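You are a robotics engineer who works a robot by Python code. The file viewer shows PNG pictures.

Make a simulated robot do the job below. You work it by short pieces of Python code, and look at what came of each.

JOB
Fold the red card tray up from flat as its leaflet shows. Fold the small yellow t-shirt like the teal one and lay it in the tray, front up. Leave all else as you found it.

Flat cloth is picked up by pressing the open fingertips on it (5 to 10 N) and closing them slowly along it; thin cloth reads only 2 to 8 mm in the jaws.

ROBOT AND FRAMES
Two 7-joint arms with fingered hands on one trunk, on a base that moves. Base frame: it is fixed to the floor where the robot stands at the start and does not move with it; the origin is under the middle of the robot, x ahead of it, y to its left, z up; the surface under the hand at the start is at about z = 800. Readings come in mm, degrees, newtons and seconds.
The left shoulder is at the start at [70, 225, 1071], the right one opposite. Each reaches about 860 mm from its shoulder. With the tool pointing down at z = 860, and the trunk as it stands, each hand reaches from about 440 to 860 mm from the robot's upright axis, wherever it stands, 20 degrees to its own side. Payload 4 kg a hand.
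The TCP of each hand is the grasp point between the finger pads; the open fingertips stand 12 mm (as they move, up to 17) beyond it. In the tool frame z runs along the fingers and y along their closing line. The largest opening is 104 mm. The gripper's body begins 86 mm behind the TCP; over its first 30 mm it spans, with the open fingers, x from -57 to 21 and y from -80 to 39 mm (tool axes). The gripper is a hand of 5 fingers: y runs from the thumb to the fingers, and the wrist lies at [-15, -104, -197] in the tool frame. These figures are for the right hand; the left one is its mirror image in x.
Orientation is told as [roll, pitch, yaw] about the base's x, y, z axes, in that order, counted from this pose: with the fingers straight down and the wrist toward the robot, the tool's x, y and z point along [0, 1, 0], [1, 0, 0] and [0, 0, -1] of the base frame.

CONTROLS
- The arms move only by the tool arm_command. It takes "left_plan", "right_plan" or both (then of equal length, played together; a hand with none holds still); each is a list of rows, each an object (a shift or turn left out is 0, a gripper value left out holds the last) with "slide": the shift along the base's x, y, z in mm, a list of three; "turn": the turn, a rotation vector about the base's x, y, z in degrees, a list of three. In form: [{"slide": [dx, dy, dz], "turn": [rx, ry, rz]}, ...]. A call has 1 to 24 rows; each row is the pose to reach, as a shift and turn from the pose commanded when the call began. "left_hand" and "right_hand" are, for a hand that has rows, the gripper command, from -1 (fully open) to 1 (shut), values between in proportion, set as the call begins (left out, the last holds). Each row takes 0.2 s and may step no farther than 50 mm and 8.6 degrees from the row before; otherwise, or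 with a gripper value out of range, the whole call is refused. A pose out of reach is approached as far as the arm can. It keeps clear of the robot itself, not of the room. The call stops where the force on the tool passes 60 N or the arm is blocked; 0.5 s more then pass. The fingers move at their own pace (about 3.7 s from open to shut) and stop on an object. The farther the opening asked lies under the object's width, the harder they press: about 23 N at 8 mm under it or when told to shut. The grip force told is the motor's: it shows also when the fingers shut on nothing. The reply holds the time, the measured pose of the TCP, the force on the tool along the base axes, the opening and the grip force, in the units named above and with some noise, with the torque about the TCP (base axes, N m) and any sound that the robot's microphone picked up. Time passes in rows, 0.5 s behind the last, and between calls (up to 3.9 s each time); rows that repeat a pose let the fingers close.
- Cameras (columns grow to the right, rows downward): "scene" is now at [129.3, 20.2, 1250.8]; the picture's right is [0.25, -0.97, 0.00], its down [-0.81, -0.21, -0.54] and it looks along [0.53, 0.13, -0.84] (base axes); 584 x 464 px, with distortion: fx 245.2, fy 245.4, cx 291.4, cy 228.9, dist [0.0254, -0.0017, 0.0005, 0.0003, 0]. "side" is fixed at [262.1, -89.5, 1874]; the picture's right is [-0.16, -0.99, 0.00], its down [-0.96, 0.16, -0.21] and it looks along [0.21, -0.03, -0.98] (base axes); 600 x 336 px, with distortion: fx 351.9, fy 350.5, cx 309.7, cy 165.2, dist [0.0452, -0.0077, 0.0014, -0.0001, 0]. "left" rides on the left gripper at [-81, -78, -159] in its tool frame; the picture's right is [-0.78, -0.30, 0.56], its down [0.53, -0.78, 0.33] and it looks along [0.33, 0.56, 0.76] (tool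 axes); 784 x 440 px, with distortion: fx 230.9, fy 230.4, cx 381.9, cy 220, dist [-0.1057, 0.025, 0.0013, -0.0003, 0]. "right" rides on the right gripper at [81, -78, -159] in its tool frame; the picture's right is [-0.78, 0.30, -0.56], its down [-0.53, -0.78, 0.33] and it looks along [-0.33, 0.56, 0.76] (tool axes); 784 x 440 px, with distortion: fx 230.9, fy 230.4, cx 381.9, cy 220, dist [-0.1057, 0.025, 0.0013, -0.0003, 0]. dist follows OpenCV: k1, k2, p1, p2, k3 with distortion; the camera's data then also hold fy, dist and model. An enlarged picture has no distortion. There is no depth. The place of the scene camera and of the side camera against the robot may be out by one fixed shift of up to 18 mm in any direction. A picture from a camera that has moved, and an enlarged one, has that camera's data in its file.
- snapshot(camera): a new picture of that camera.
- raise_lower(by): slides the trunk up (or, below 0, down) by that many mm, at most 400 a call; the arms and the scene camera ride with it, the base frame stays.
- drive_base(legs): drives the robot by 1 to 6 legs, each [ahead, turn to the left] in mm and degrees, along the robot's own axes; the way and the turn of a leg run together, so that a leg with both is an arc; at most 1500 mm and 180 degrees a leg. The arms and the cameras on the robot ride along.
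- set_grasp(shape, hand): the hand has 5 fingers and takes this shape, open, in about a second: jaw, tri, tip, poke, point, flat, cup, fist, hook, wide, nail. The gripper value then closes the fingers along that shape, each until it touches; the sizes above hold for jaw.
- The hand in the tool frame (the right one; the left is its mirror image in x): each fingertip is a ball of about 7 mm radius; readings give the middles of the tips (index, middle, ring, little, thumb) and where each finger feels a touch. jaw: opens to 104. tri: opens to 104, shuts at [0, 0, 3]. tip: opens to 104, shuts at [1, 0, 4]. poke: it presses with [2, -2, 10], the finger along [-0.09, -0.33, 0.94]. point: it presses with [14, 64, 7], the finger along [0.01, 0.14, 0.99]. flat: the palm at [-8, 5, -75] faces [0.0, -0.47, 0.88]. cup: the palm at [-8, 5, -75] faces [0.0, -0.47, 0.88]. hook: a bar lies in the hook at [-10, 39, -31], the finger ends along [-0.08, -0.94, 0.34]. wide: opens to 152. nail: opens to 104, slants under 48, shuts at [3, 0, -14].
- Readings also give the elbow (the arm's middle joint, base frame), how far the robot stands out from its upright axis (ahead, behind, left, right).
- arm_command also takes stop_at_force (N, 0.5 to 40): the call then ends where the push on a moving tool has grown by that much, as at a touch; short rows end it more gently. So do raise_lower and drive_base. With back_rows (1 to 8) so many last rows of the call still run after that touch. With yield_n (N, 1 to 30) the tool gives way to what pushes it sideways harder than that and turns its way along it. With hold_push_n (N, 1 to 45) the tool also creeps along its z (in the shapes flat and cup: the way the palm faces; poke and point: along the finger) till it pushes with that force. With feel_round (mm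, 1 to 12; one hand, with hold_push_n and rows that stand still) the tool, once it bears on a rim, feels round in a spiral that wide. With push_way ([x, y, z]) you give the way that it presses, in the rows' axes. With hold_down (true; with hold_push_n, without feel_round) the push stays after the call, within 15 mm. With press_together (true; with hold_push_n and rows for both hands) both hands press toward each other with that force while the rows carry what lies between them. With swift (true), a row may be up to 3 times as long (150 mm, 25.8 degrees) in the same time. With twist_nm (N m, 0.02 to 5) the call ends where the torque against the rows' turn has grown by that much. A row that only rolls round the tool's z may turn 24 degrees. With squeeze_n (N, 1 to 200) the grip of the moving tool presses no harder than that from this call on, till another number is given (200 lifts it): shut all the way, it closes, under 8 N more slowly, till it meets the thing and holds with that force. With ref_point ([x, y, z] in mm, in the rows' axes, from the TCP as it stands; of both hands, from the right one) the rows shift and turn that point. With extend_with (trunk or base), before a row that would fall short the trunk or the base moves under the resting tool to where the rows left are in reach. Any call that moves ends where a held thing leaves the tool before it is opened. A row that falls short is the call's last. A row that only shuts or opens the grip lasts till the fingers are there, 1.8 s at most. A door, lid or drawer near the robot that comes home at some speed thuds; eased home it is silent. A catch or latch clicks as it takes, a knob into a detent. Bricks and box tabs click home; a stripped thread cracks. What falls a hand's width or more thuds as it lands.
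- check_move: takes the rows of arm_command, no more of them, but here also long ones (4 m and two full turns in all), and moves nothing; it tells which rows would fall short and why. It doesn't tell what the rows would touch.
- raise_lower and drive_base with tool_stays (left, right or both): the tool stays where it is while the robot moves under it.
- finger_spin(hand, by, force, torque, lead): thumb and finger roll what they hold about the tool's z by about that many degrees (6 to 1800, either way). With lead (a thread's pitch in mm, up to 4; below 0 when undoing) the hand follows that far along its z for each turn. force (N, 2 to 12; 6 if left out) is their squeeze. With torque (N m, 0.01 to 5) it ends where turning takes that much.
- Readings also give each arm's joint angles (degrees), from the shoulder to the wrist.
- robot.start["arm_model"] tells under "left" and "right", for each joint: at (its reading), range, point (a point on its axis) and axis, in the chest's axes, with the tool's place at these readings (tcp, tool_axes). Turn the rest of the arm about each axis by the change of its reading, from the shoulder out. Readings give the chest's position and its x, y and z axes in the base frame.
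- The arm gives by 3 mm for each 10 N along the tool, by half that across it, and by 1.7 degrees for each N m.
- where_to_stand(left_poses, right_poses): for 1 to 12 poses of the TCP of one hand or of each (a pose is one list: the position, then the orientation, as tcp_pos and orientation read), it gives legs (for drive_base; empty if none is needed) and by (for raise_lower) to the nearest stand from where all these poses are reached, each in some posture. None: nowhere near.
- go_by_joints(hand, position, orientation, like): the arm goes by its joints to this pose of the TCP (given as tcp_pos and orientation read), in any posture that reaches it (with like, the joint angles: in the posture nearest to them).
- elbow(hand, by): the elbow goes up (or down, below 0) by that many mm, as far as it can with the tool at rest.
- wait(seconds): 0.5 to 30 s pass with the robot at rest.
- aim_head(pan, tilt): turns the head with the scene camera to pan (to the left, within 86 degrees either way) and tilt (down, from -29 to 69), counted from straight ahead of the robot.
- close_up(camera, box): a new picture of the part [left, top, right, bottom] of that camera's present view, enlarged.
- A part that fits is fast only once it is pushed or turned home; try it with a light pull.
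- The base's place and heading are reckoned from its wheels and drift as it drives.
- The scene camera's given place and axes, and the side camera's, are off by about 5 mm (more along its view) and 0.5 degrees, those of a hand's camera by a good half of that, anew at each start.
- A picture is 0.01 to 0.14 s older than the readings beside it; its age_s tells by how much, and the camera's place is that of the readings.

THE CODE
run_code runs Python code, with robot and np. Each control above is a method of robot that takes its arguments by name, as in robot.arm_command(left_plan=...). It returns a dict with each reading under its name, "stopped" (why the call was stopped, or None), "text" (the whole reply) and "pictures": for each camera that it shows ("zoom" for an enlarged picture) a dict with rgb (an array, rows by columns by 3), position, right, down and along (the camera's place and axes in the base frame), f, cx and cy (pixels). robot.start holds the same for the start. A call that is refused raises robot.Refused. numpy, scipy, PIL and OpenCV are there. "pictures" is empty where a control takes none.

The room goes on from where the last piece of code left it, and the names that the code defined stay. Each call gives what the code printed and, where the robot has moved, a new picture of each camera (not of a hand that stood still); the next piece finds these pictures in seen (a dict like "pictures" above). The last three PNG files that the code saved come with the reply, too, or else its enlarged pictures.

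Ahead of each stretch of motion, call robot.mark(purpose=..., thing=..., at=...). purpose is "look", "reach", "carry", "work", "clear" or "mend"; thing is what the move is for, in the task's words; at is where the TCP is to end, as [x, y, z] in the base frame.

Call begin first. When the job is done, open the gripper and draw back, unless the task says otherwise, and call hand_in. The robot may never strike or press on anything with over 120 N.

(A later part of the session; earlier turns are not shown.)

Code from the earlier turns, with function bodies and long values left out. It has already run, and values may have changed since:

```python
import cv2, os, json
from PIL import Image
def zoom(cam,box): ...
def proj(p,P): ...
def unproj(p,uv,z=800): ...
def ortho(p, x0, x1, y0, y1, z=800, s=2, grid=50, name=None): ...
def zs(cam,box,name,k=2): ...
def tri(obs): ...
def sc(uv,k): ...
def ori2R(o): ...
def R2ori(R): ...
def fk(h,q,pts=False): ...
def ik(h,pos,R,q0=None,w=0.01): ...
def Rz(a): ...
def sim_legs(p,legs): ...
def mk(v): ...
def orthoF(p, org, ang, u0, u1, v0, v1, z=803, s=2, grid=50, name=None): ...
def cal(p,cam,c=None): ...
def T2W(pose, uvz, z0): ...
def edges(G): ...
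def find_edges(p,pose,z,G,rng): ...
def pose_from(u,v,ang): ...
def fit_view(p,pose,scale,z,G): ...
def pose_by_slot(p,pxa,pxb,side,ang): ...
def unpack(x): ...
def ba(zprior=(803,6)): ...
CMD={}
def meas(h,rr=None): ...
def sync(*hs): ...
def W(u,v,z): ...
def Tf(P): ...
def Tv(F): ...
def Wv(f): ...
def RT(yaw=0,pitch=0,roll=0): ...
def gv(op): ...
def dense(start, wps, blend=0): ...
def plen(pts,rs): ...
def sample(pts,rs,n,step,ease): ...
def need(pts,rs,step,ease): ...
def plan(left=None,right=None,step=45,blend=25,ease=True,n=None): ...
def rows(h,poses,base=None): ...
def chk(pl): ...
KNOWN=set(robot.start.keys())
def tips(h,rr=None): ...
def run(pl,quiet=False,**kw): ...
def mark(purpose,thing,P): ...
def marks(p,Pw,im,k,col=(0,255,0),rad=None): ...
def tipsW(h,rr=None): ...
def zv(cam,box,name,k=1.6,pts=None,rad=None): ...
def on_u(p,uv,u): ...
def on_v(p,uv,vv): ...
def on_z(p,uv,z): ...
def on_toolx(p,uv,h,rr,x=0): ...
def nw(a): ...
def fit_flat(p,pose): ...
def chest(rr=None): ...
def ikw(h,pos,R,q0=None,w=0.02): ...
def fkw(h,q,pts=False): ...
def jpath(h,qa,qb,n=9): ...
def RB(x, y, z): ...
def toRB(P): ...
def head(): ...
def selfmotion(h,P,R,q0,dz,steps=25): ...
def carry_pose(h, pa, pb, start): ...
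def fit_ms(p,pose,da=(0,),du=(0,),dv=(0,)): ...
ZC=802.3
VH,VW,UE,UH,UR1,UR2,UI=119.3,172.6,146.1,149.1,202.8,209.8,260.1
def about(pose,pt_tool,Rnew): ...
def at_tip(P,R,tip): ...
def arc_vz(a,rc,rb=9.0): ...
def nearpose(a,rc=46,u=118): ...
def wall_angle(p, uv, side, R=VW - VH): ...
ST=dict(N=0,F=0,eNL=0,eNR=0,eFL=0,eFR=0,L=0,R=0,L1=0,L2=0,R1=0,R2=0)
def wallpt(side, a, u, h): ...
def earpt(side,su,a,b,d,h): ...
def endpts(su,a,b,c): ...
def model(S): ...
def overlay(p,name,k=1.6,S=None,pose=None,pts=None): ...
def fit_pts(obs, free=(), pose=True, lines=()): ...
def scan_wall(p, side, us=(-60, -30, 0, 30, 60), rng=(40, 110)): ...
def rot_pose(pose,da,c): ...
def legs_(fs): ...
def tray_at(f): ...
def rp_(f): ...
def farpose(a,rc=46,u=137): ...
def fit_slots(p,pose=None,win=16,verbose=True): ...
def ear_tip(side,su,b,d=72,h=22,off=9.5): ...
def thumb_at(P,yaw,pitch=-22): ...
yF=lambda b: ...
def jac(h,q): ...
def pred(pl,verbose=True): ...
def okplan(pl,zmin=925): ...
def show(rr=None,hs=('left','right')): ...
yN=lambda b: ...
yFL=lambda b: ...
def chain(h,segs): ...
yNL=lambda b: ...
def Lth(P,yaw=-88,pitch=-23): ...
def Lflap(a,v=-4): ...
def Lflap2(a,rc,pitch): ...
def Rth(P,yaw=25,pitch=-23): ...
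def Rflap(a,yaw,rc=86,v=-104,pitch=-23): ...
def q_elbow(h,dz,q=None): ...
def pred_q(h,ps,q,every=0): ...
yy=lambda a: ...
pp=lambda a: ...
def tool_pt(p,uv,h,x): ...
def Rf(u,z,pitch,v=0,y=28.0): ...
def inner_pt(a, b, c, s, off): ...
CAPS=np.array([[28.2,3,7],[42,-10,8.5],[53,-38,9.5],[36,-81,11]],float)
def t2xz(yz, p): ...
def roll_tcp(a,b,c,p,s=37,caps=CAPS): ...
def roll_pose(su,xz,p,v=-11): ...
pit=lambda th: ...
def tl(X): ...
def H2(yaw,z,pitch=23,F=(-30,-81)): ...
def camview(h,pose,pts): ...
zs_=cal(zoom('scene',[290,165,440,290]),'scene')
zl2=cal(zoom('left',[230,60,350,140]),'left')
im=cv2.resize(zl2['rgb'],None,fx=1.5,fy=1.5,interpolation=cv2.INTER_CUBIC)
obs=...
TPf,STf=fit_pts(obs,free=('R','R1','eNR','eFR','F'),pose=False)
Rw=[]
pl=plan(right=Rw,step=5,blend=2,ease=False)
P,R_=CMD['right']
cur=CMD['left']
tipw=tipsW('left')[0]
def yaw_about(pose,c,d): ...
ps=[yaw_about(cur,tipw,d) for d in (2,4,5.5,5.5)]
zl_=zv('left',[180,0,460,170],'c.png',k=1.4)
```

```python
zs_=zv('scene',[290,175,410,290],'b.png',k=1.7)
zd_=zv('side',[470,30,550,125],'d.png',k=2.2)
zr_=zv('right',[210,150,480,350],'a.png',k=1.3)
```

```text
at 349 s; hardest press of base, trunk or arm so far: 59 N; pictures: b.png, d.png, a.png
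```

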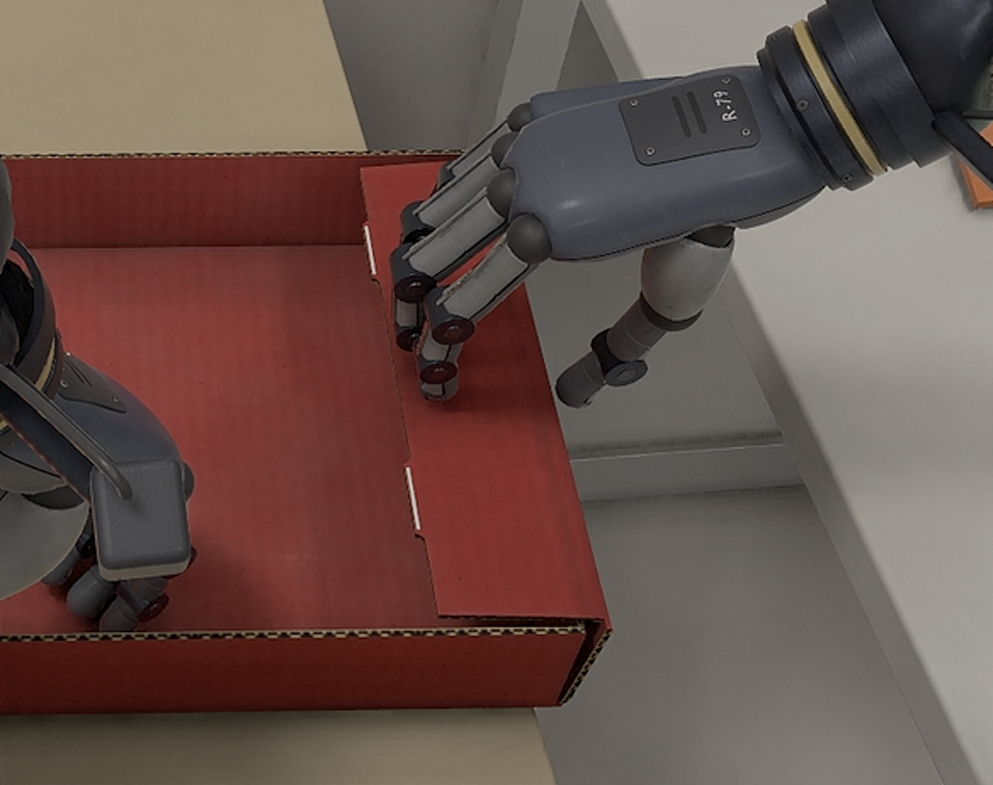

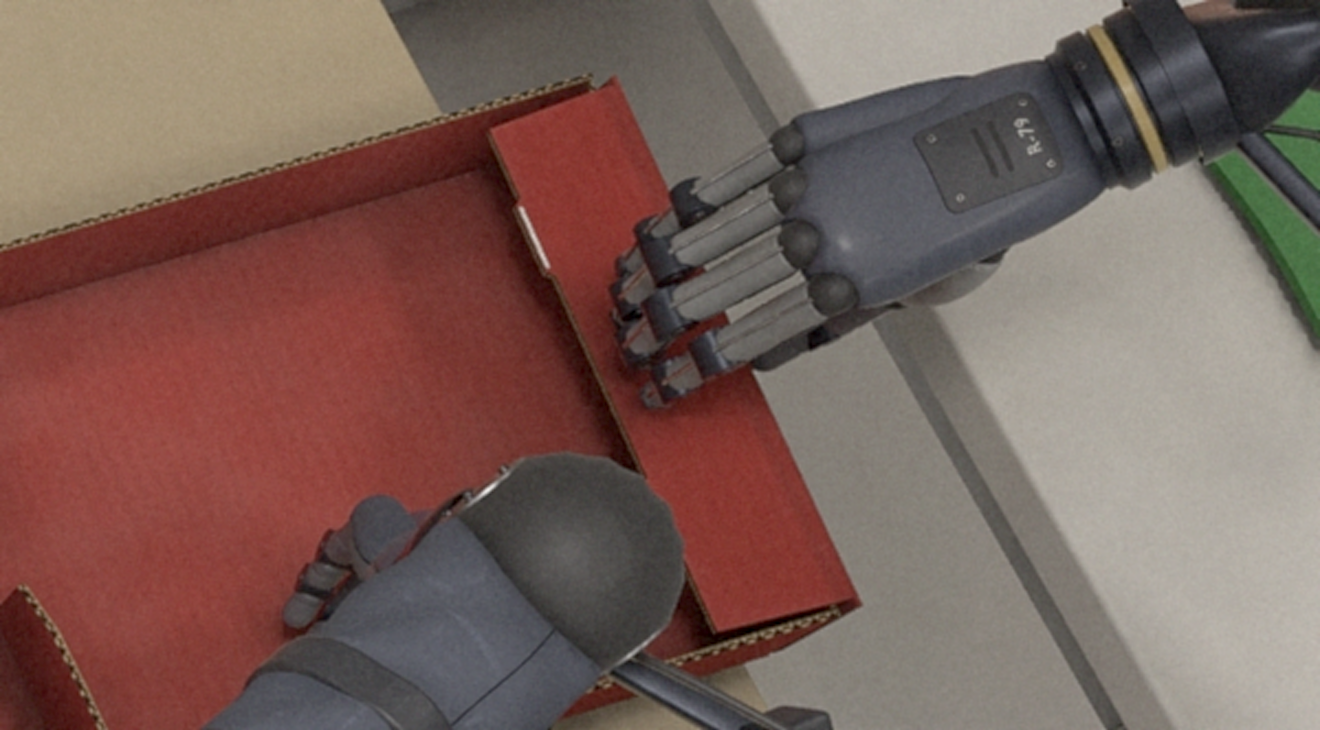

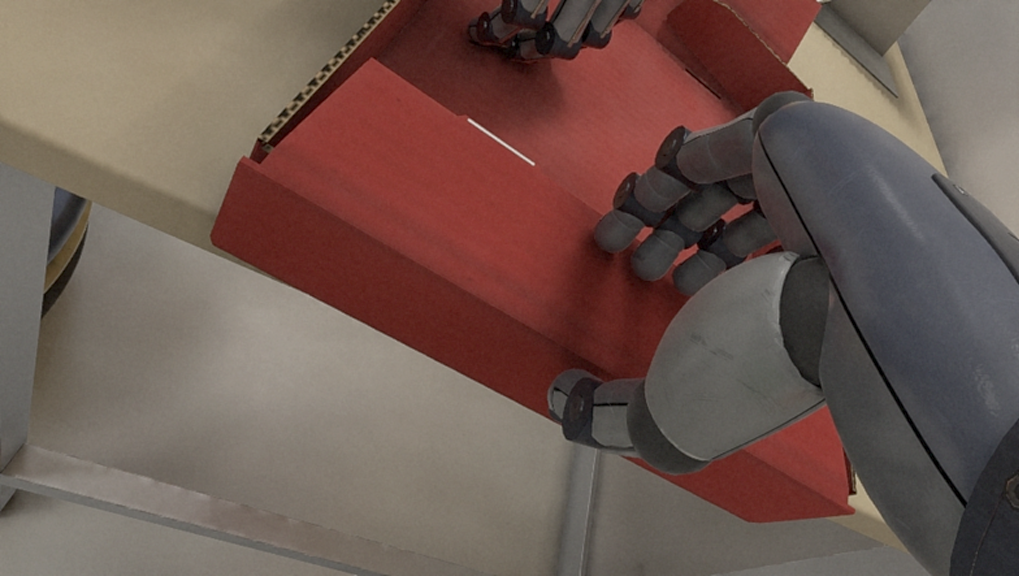

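```python
ST.update(R=85,R1=80,R2=15,N=88,F=85,eNR=88,eFR=90)
obs=[(zl_,sc((237,443),1.4),'inR',2),(zl_,sc((808,331),1.4),'inR',11),(zl_,sc((855,76),1.4),'outR',3),(zl_,sc((851,117),1.4),'wallN',2),
 (zs_,sc((439,615),1.7),'inR',11),(zs_,sc((361,168),1.7),'inR',2),(zs_,sc((608,629),1.7),'outR',3),(zs_,sc((583,629),1.7),'wallN',2),(zs_,sc((563,703),1.7),'outR',0),
 (zr_,sc((245,158),1.3),'outR',3),(zr_,sc((372,59),1.3),'inR',11),(zr_,sc((851,512),1.3),'outR',2),(zr_,sc((262,140),1.3),'wallN',2),
 (zd_,sc((590,77),2.2),'wallF',2),(zd_,sc((491,131),2.2),'inR',2),(zd_,sc((613,78),2.2),'outR',2),(zd_,sc((838,612),2.2),'wallN',2),(zd_,sc((858,603),2.2),'outR',3)]
lines=[(zs_,sc((20,156),1.7),'wallF',1,2),(zs_,sc((440,152),1.7),'wallF',1,2),(zs_,sc((300,246),1.7),'wallF',0,3),(zl_,sc((213,560),1.4),'wallF',1,2)]
TPf,STf=fit_pts(obs,free=('R','R1','R2','N','F'),pose=True,lines=lines)
overlay(zl_,'a.png',k=1.4,S=STf,pose=TPf); overlay(zs_,'b.png',k=1.7,S=STf,pose=TPf)
for b in (90,100,110,115,120):
    S2=dict(STf); S2['eFR']=b; M=model(S2); print(b,[q.round() for q in M['earFR'][1:5]],((proj(zl_,T2W(TPf,M['earFR'][1:3],ZC))+.5)*1.4).round().tolist())
```

```text
shift [-3.   1.2] 0.42 {'R': np.float64(85.0), 'R1': np.float64(81.5), 'R2': np.float64(15.9), 'N': np.float64(89.1), 'F': np.float64(84.7)} res 28.6
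90 [array([146.,  15.,  12.]), array([146.,  11.,  17.]), array([146.,  13.,  44.]), array([146.,  39.,  52.])] [[532.0, 327.0], [530.0, 316.0]]
100 [array([128.,  16.,  12.]), array([127.,  13.,  17.]), array([127.,  15.,  44.]), array([131.,  40.,  52.])] [[524.0, 377.0], [522.0, 370.0]]
110 [array([110.,  21.,  11.]), array([109.,  17.,  16.]), array([109.,  20.,  43.]), array([117.,  44.,  51.])] [[511.0, 428.0], [508.0, 424.0]]
115 [array([102.,  24.,  11.]), array([100.,  21.,  16.]), array([100.,  24.,  43.]), array([110.,  47.,  51.])] [[502.0, 452.0], [499.0, 450.0]]
120 [array([93., 29., 11.]), array([91., 26., 15.]), array([91., 28., 43.]), array([104.,  50.,  51.])] [[492.0, 476.0], [488.0, 475.0]]
at 349 s; hardest press of base, trunk or arm so far: 59 N; pictures: a.png, b.png
```

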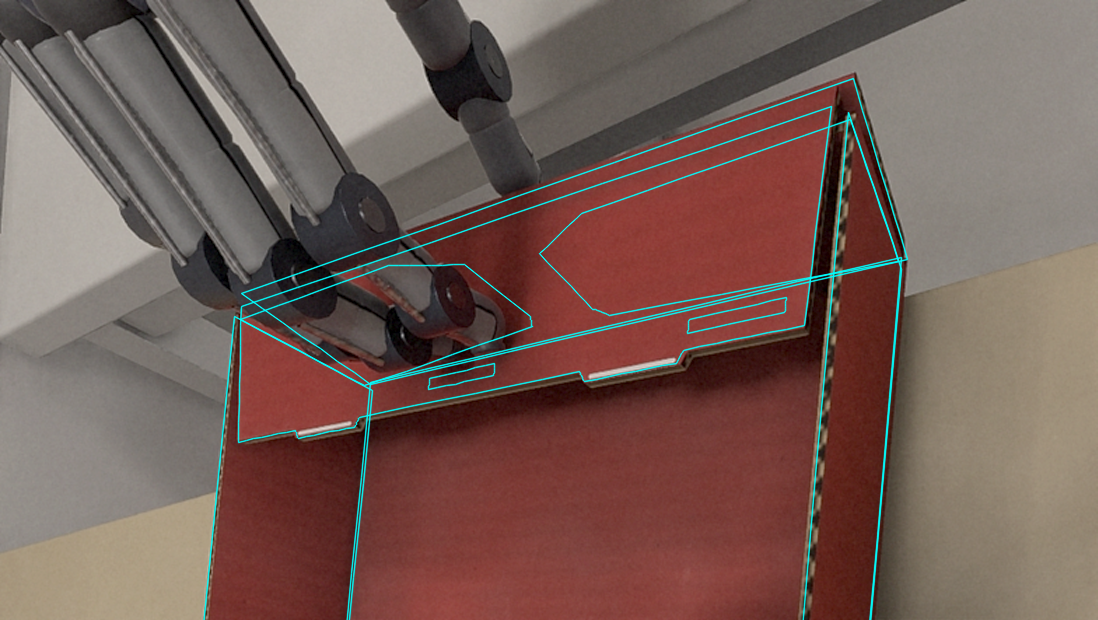

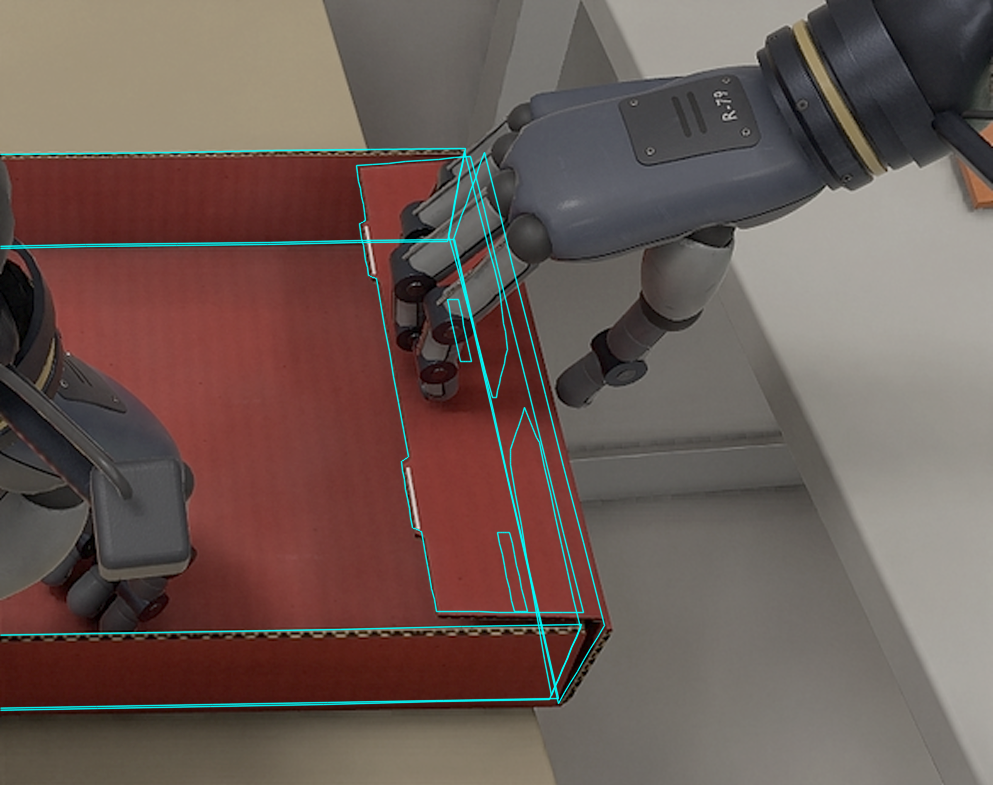

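```python
ST.update(R=85,R1=81,R2=16,N=89,F=85)
def pinch_stage(a,b,c,zt,s=38,pre=1.0,fpre=1.0):
    ball=inner_pt(a,b,c,s,8.3-fpre); th=np.array([-8.3+pre-zt*np.cos(np.radians(a)),zt]); d=ball-th
    sep=np.linalg.norm(d); p=np.degrees(np.arctan2(-d[1],d[0])); mid=(ball+th)/2
    T=mid-t2xz(np.array([0,3.7]),p)
    return T,p,sep-14.5,ball,th
for a,b,c,zt in [(85,81,16,49),(88,92,17,45),(89,100,22,42),(90,102,35,39),(90,100,52,35),(90,95,70,31),(90,92,80,28),(90,90,90,26)]:
    T,p_,o,ball,th=pinch_stage(a,b,c,zt); print(a+b+c,'tcp',T.round(1),'pitch',round(p_),'open',round(o,1),'ball',ball.round(),'thumb',th.round(),'tab',inner_pt(a,b,c,53.3,0).round(1))
print(Tf(CMD['right'][0]).round(1))
```

```text
182 tcp [13.6 58.1] pitch -12 open 38.6 ball [40. 60.] thumb [-12.  49.] tab [55.4 52.1]
197 tcp [17.1 50.4] pitch -4 open 38.1 ball [44. 48.] thumb [-9. 45.] tab [56.1 36.9]
211 tcp [17.4 43.7] pitch 4 open 36.0 ball [42. 38.] thumb [-8. 42.] tab [51.7 23.9]
227 tcp [16.3 37.2] pitch 13 open 32.2 ball [38. 28.] thumb [-7. 39.] tab [43.2 12.1]
242 tcp [13.2 31.6] pitch 20 open 26.4 ball [31. 21.] thumb [-7. 35.] tab [31.9  4.2]
255 tcp [ 9.8 27.4] pitch 24 open 19.6 ball [24. 17.] thumb [-7. 31.] tab [20.8  0.4]
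262 tcp [ 7.7 25.2] pitch 25 open 15.0 ball [20. 16.] thumb [-7. 28.] tab [14.4 -0.5]
270 tcp [ 5.2 23.5] pitch 28 open 10.0 ball [14. 15.] thumb [-7. 26.] tab [ 7.  -0.8]
[137.2 -11.   57.4]
at 349 s; hardest press of base, trunk or arm so far: 59 N; pictures: none, as the robot has not moved
```

```python
def by_thumb(su,xt,zt,p,o,v=-11):
    T=np.array([xt,zt])-t2xz(np.array([-(o+14.5)/2,3.7]),p); return roll_pose(su,T,p,v)
def pinch_call(h,su,o,steps,**kw):
    rr=run({h:[by_thumb(su,x,z,p,o) for x,z,p in steps]},quiet=True,**{h+'_hand':gv(o)},**kw)
    t=tips(h); xz=lambda q:(round(UH-su*q[0],1),round(q[2],1))
    print(o,'open',rr[h+'_opening'],'F',Tv(rr[h+'_force']).round(1),'grip',rr[h+'_gripper_force'],'idx',xz(t[0]),'mid',xz(t[1]),'ring',xz(t[2]),'th',xz(t[4]),'touch',[x is not None for x in (rr.get(h+'_touch') or [])],'stop',rr['stopped'],{k:v for k,v in rr.items() if 'sound' in k or 'hear' in k or 'micro' in k})
    return rr
mark('work','roll the right inner wall down against the ears',by_thumb(1,-7.3,35,20,26)[0])
for o,steps in ((37,[(-12,47.5,-11),(-10,45,-5),(-8.3,43,2)]),(31.5,[(-7.7,42,5),(-7.3,40,10),(-7.3,39,13)]),(26,[(-7.3,37,16),(-7.3,35,20)])):
    r=pinch_call('right',1,o,steps)
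    if r['stopped'] or np.linalg.norm(r['right_force'])>16: break
print(r['text'][-700:])
ST.update(R=90,R1=100,R2=50)
zl_=cal(zoom('left',[200,0,460,150]),'left'); overlay(zl_,'a.png',k=1.4)
zs_=zv('scene',[290,175,410,290],'b.png',k=1.7)
```

```text
37 open 32.2 F [-1.3  1.1  7.2] grip 1.1 idx (np.float64(41.0), np.float64(44.9)) mid (np.float64(40.0), np.float64(47.0)) ring (np.float64(38.1), np.float64(47.9)) th (np.float64(-5.8), np.float64(46.6)) touch [False, True, False, False, True] stop None {}
31.5 open 31.2 F [-2.2  0.9  5.6] grip 0.0 idx (np.float64(39.8), np.float64(31.5)) mid (np.float64(40.3), np.float64(30.4)) ring (np.float64(41.0), np.float64(34.2)) th (np.float64(-5.8), np.float64(41.8)) touch [False, True, False, False, True] stop None {}
26 open 28.0 F [-2.6  0.3  2.9] grip 4.4 idx (np.float64(32.0), np.float64(24.0)) mid (np.float64(33.9), np.float64(22.8)) ring (np.float64(31.1), np.float64(26.9)) th (np.float64(-5.3), np.float64(37.4)) touch [True, True, True, False, True] stop None {}
[-11.2, 21.4, 3.8], [-27.6, 17.4, 0.9], [-42.9, 19.2, -11.7], [-0.2, -20.4, 3.1]]
right_touch: [[5.9, 14.0, 8.1], [-11.6, 18.9, 10.8], [-31.0, 15.2, 8.5], -, [0.1, -13.7, 1.5]]
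right_joint angles: [40.4, 51.2, -39.1, 97.7, 74.4, -88.4, -43.8]
right_elbow: [442.0, -1059.0, 1006.0]
right joints allow a turn about the tool's z of: [140.0, -150.0]
trunk travel left (down, up): [-656.0, 284.0]
robot x, y, heading: [50.7, -713.5, 23.4]
stands out: [560.0, 270.0, 310.0, 550.0]
chest position: [48.1, -713.2, 1161.1]
chest axes: [[0.9172, 0.3983, 0.0016], [-0.3983, 0.9172, -0.0003], [-0.0015, -0.0004, 1.0]]
head pan, tilt: [-16.0, 50.0]
hardest press of base, trunk or arm so far: 59 N
stops so far: 1
at 352 s; hardest press of base, trunk or arm so far: 59 N; pictures: scene, right, side, a.png, b.png
```

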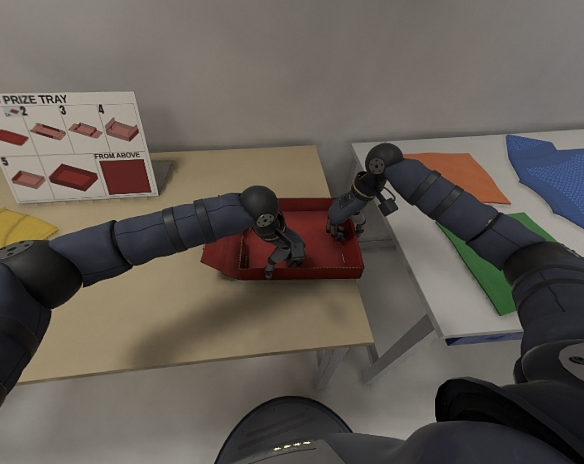

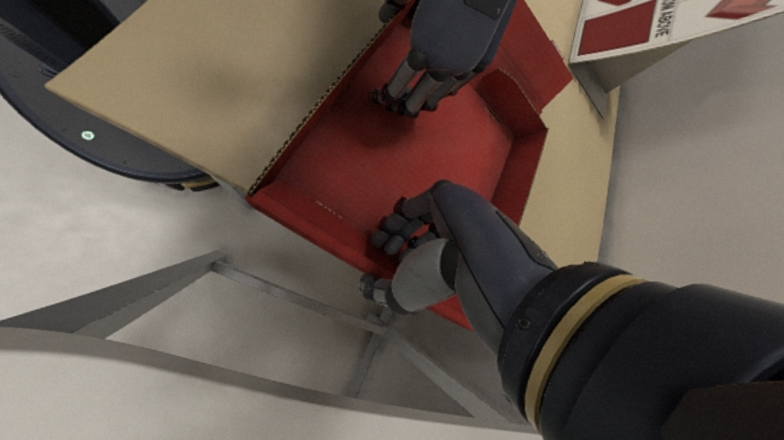

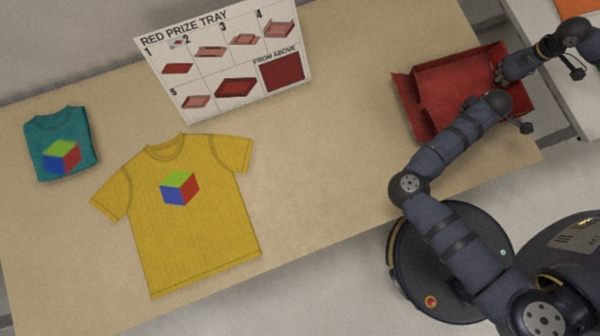

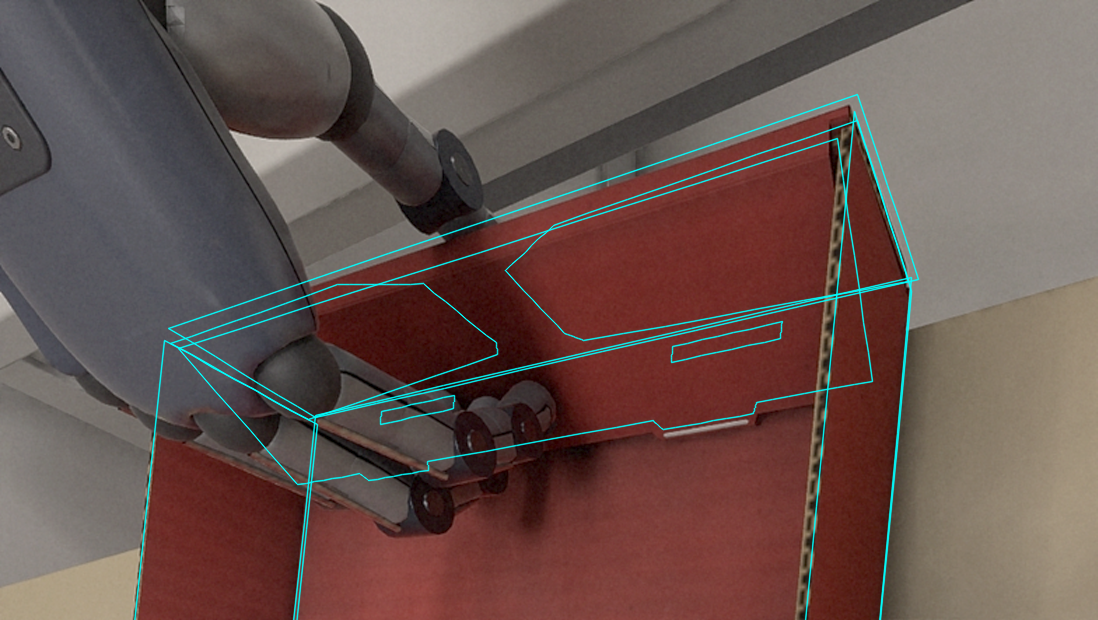

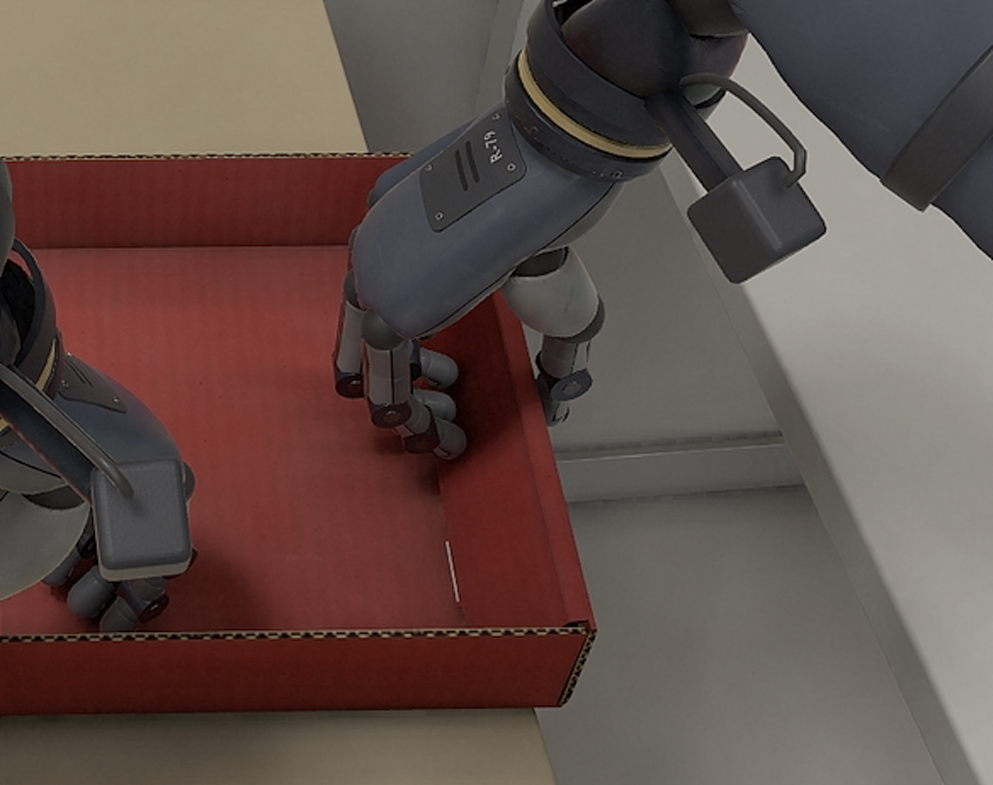

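```python
obs=[(zl_,sc((662,436),1.4),'inR',9),(zl_,sc((750,424),1.4),'inR',9),(zs_,sc((457,601),1.7),'inR',9),(zs_,sc((447,541),1.7),'inR',8),(zs_,sc((595,630),1.7),'outR',3),(zs_,sc((563,703),1.7),'outR',0),(zl_,sc((851,105),1.4),'outR',3)]
o=tri([(zl_,sc((664,434),1.4)),(zs_,sc((447,541),1.7))]); print(Tf(o[0]).round(1),o[1])
o=tri([(zl_,sc((748,421),1.4)),(zs_,sc((457,601),1.7))]); print(Tf(o[0]).round(1),o[1])
print(on_v(zs_,sc((447,541),1.7),-50).round(1),on_v(zs_,sc((457,601),1.7),-76).round(1))
print('rim',on_z(zs_,sc((595,630),1.7),53).round(1),on_z(zs_,sc((571,620),1.7),51).round(1),'hinge',on_z(zs_,sc((563,703),1.7),0).round(1), 'wall end',on_z(zs_,sc((585,630),1.7),52).round(1))
zq=zv('scene',[335,240,375,285],'b.png',k=2)
zq2=zv('left',[330,5,420,120],'a.png',k=2)
```

```text
[116.5 -46.5   0.8] [0.7, 0.7]
[116.2 -74.7   0.7] [0.4, 0.4]
[115.3 -50.    4.8] [115.7 -76.    2.1]
rim [ 147.9 -120.9   53. ] [ 141.1 -115.5   51. ] hinge [ 148.5 -119.3    0. ] wall end [ 144.8 -120.2   52. ]
at 352 s; hardest press of base, trunk or arm so far: 59 N; pictures: b.png, a.png
```

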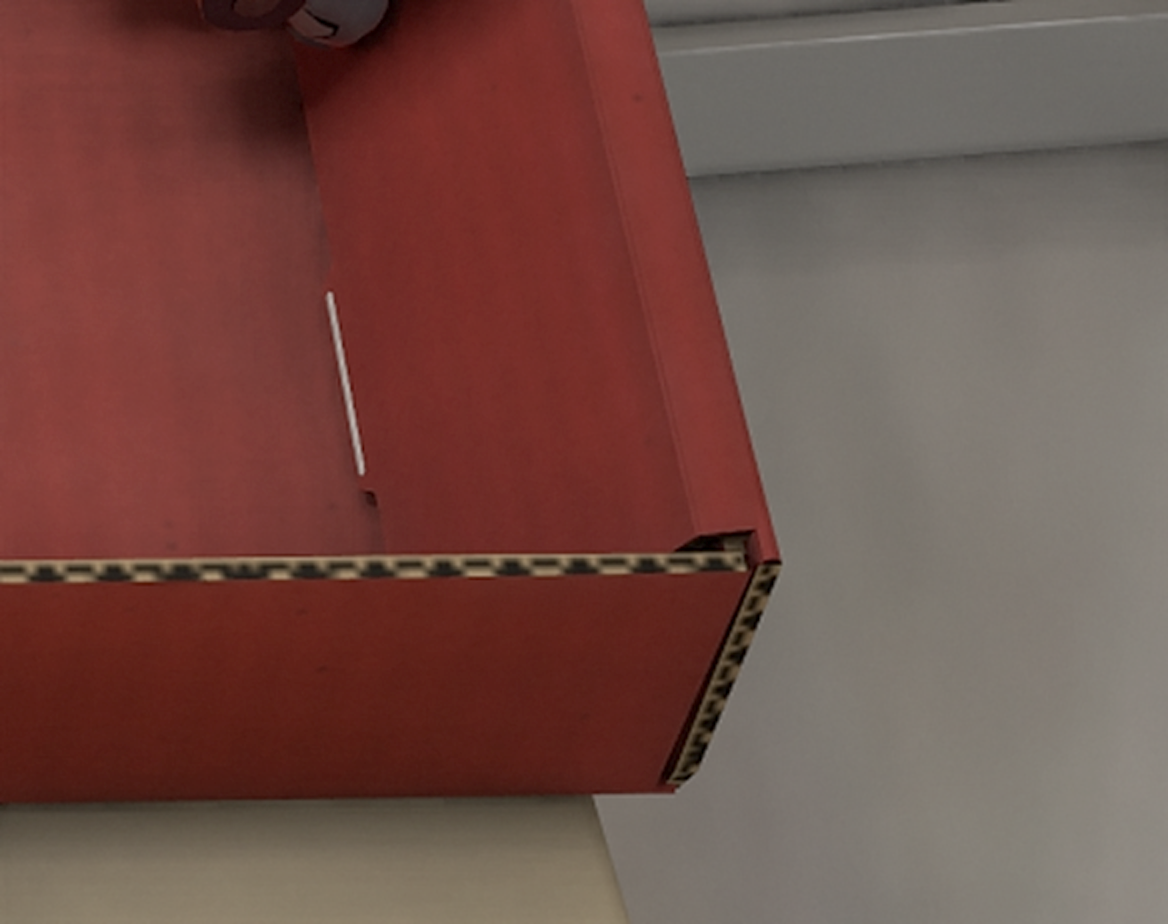

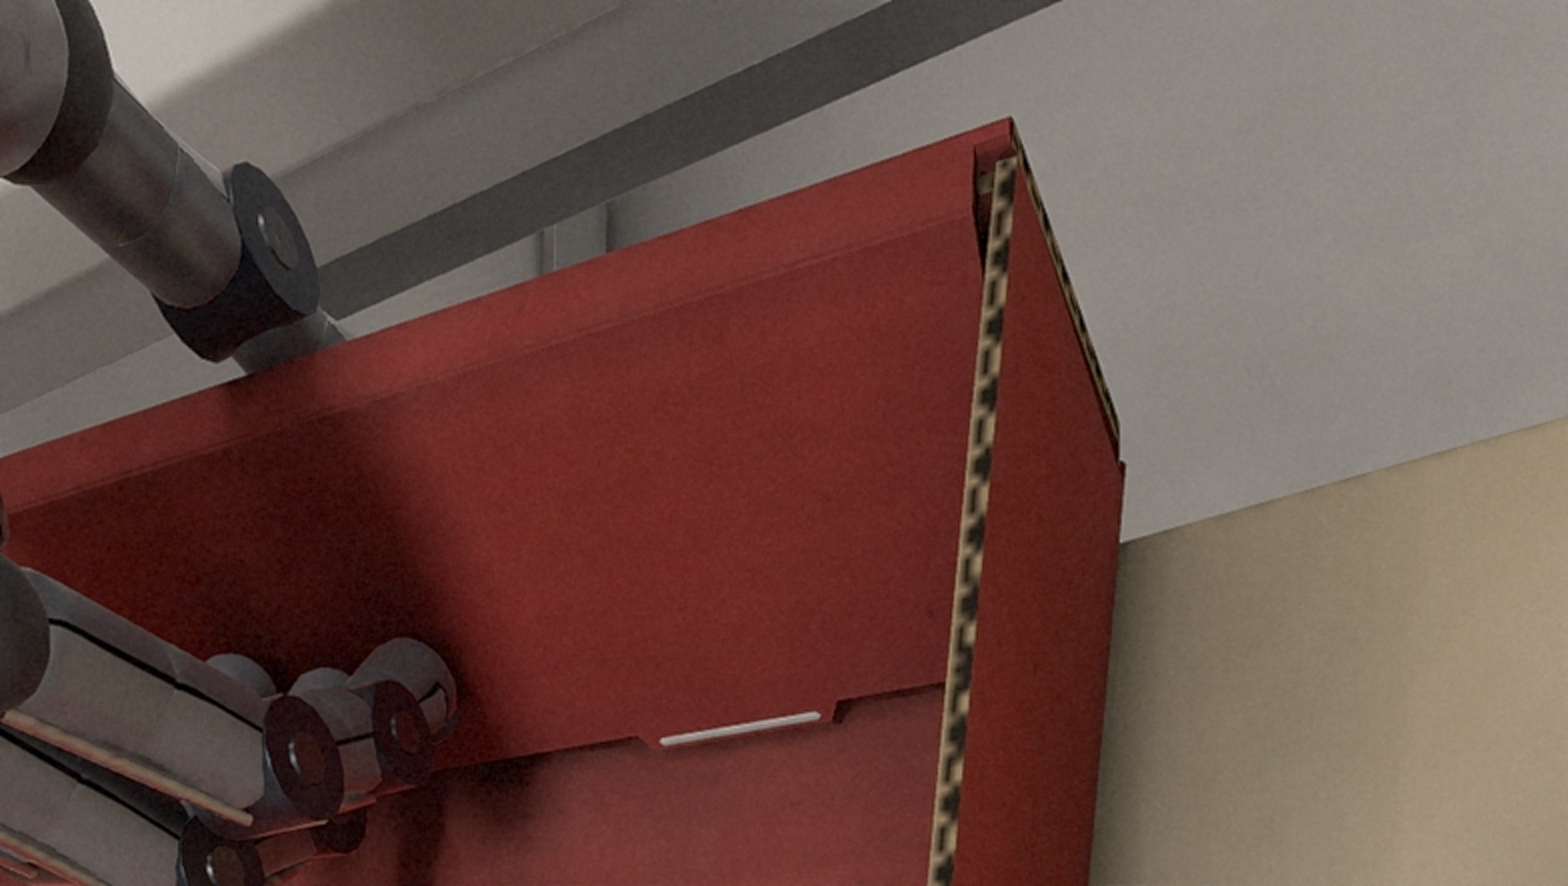

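```python
mark('work','pinch the right inner wall home',by_thumb(1,-8,27,26,6)[0])
for o,steps in ((20,[(-7.8,33,22),(-8,31,24)]),(14,[(-8,29.5,25),(-8,28,26)]),(6,[(-8,27,26),(-7.5,26,26),(-7.3,26,26)])):
    r=pinch_call('right',1,o,steps)
    ex={k:v for k,v in r.items() if k not in KNOWN and 'joints allow' not in k and 'so far' not in k and 'touch' not in k}; print(ex)
    if r['stopped'] or np.linalg.norm(r['right_force'])>18: break
zq=zv('scene',[320,190,400,285],'b.png',k=2)
zl_=zv('left',[200,0,460,150],'a.png',k=1.4)
```

```text
20 open 28.0 F [-5.6 -0.2  6.5] grip 5.0 idx (np.float64(29.7), np.float64(21.0)) mid (np.float64(31.9), np.float64(20.0)) ring (np.float64(29.2), np.float64(24.0)) th (np.float64(-5.5), np.float64(36.4)) touch [True, True, True, False, True] stop None {}
{'left_still pressing with': 22}
14 open 28.8 F [-8.2 -0.2  9.9] grip 4.6 idx (np.float64(30.2), np.float64(20.2)) mid (np.float64(31.4), np.float64(20.2)) ring (np.float64(29.3), np.float64(23.0)) th (np.float64(-5.7), np.float64(36.7)) touch [True, True, True, False, True] stop None {}
{'left_still pressing with': 22}
6 open 29.0 F [-12.7   0.3  10.1] grip 4.8 idx (np.float64(30.4), np.float64(20.4)) mid (np.float64(31.4), np.float64(20.4)) ring (np.float64(29.0), np.float64(24.1)) th (np.float64(-6.2), np.float64(36.9)) touch [True, True, True, False, True] stop None {}
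{'left_still pressing with': 22}
at 355 s; hardest press of base, trunk or arm so far: 59 N; pictures: scene, right, left, side, b.png, a.png
```

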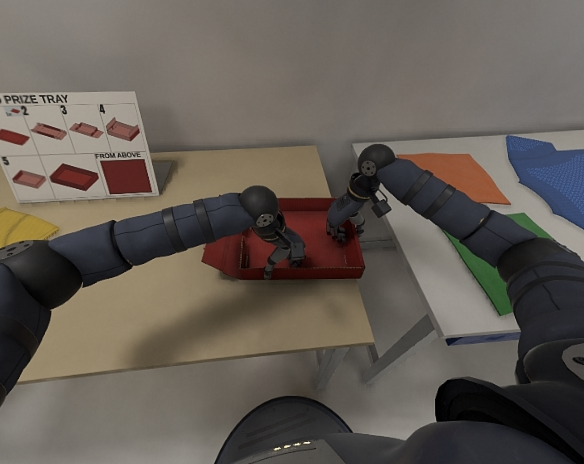

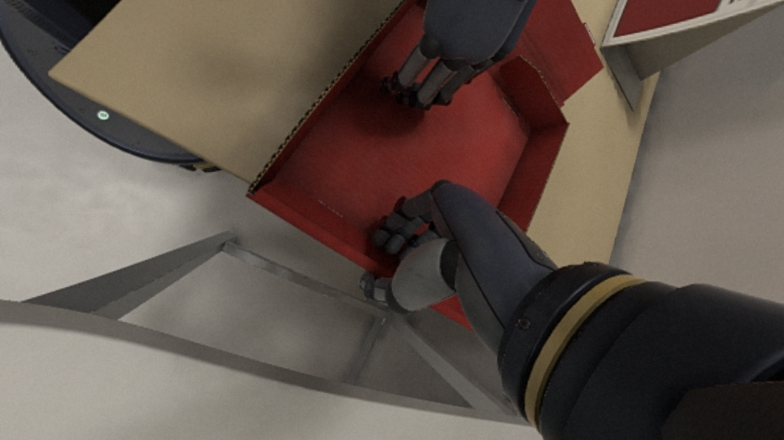

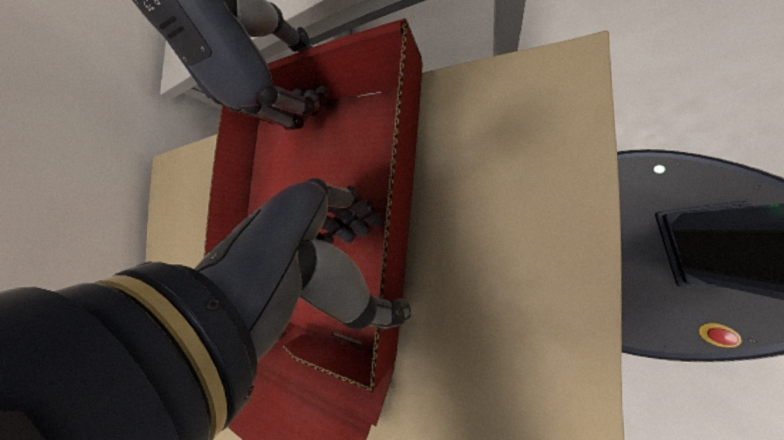

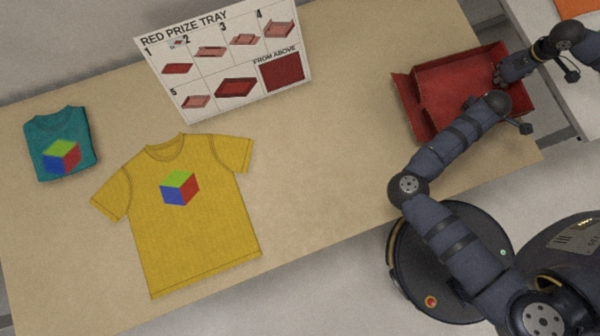

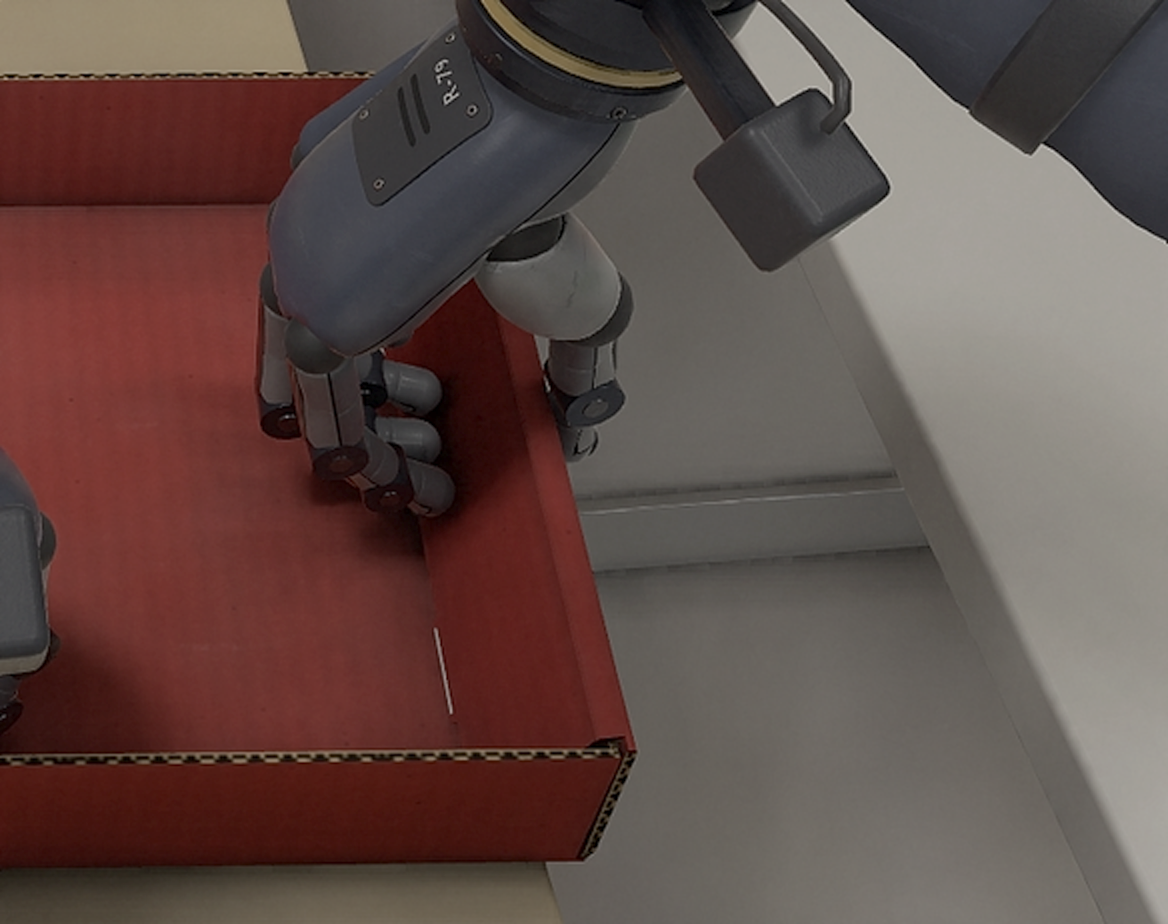

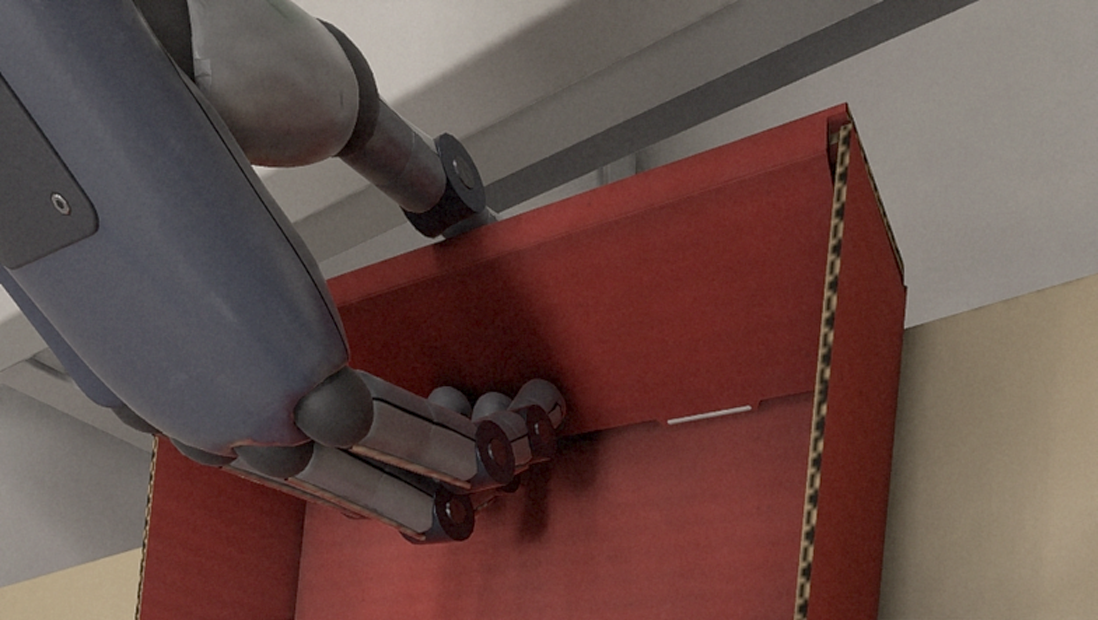

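```python
print(Tf(meas('right')[0]).round(1),Tf(CMD['right'][0]).round(1),r['right_fingertips'])
ps=[roll_pose(1,np.array(t),p_) for t,p_ in (((0.5,27),25),((1,29),24),((1,29),24),((1,29),24),((1.5,28),24))]
r=run({'right':ps},right_hand=gv(3),squeeze_n=200)
t=tips('right'); print(np.c_[UH-t[:,0],t[:,2]].round(1)); print([l for l in r['text'].split('\n') if 'ound' in l or 'lick' in l])
zq=zv('scene',[320,190,400,285],'b.png',k=2)
zl_=zv('left',[200,0,460,150],'a.png',k=1.4)
```

```text
[136.8  -9.7  31.6] [145.6 -11.   24.8] [[5.7, 21.1, 2.5], [-10.7, 22.0, 2.3], [-27.2, 18.2, 0.3], [-42.9, 19.2, -11.7], [-0.5, -19.1, 3.0]]
L tcp [ -50.5 -107.8   26.7] rpy [ -0.2  19.9 -53.3] F [ 1.   2.1 20.9] open 68.6 grip 0.0 elbow [306.0, -339.0, 1060.0] q2 6.3
R tcp [140.5 -10.5  32.3] rpy [-0.5 23.1 90. ] F [-11.1  -1.6   5.2] open 28.7 grip 5.2 elbow [445.0, -1058.0, 1008.0] q2 51.1
 t 356.1 stopped None {'left_still pressing with': 22, 'left_touch': [[-9.5, 46.6, 11.1], None, None, None, None], 'right_touch': [[6.2, 17.8, 7.6], [-10.2, 21.6, 10.5], [-31.6, 18.0, 6.9], None, [0.6, -11.1, -0.9]]}
[[27.1 20. ]
 [29.3 20.4]
 [26.6 25.2]
 [31.1 35.9]
 [-8.5 36.8]]
[]
at 356 s; hardest press of base, trunk or arm so far: 59 N; pictures: scene, right, side, b.png, a.png
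```

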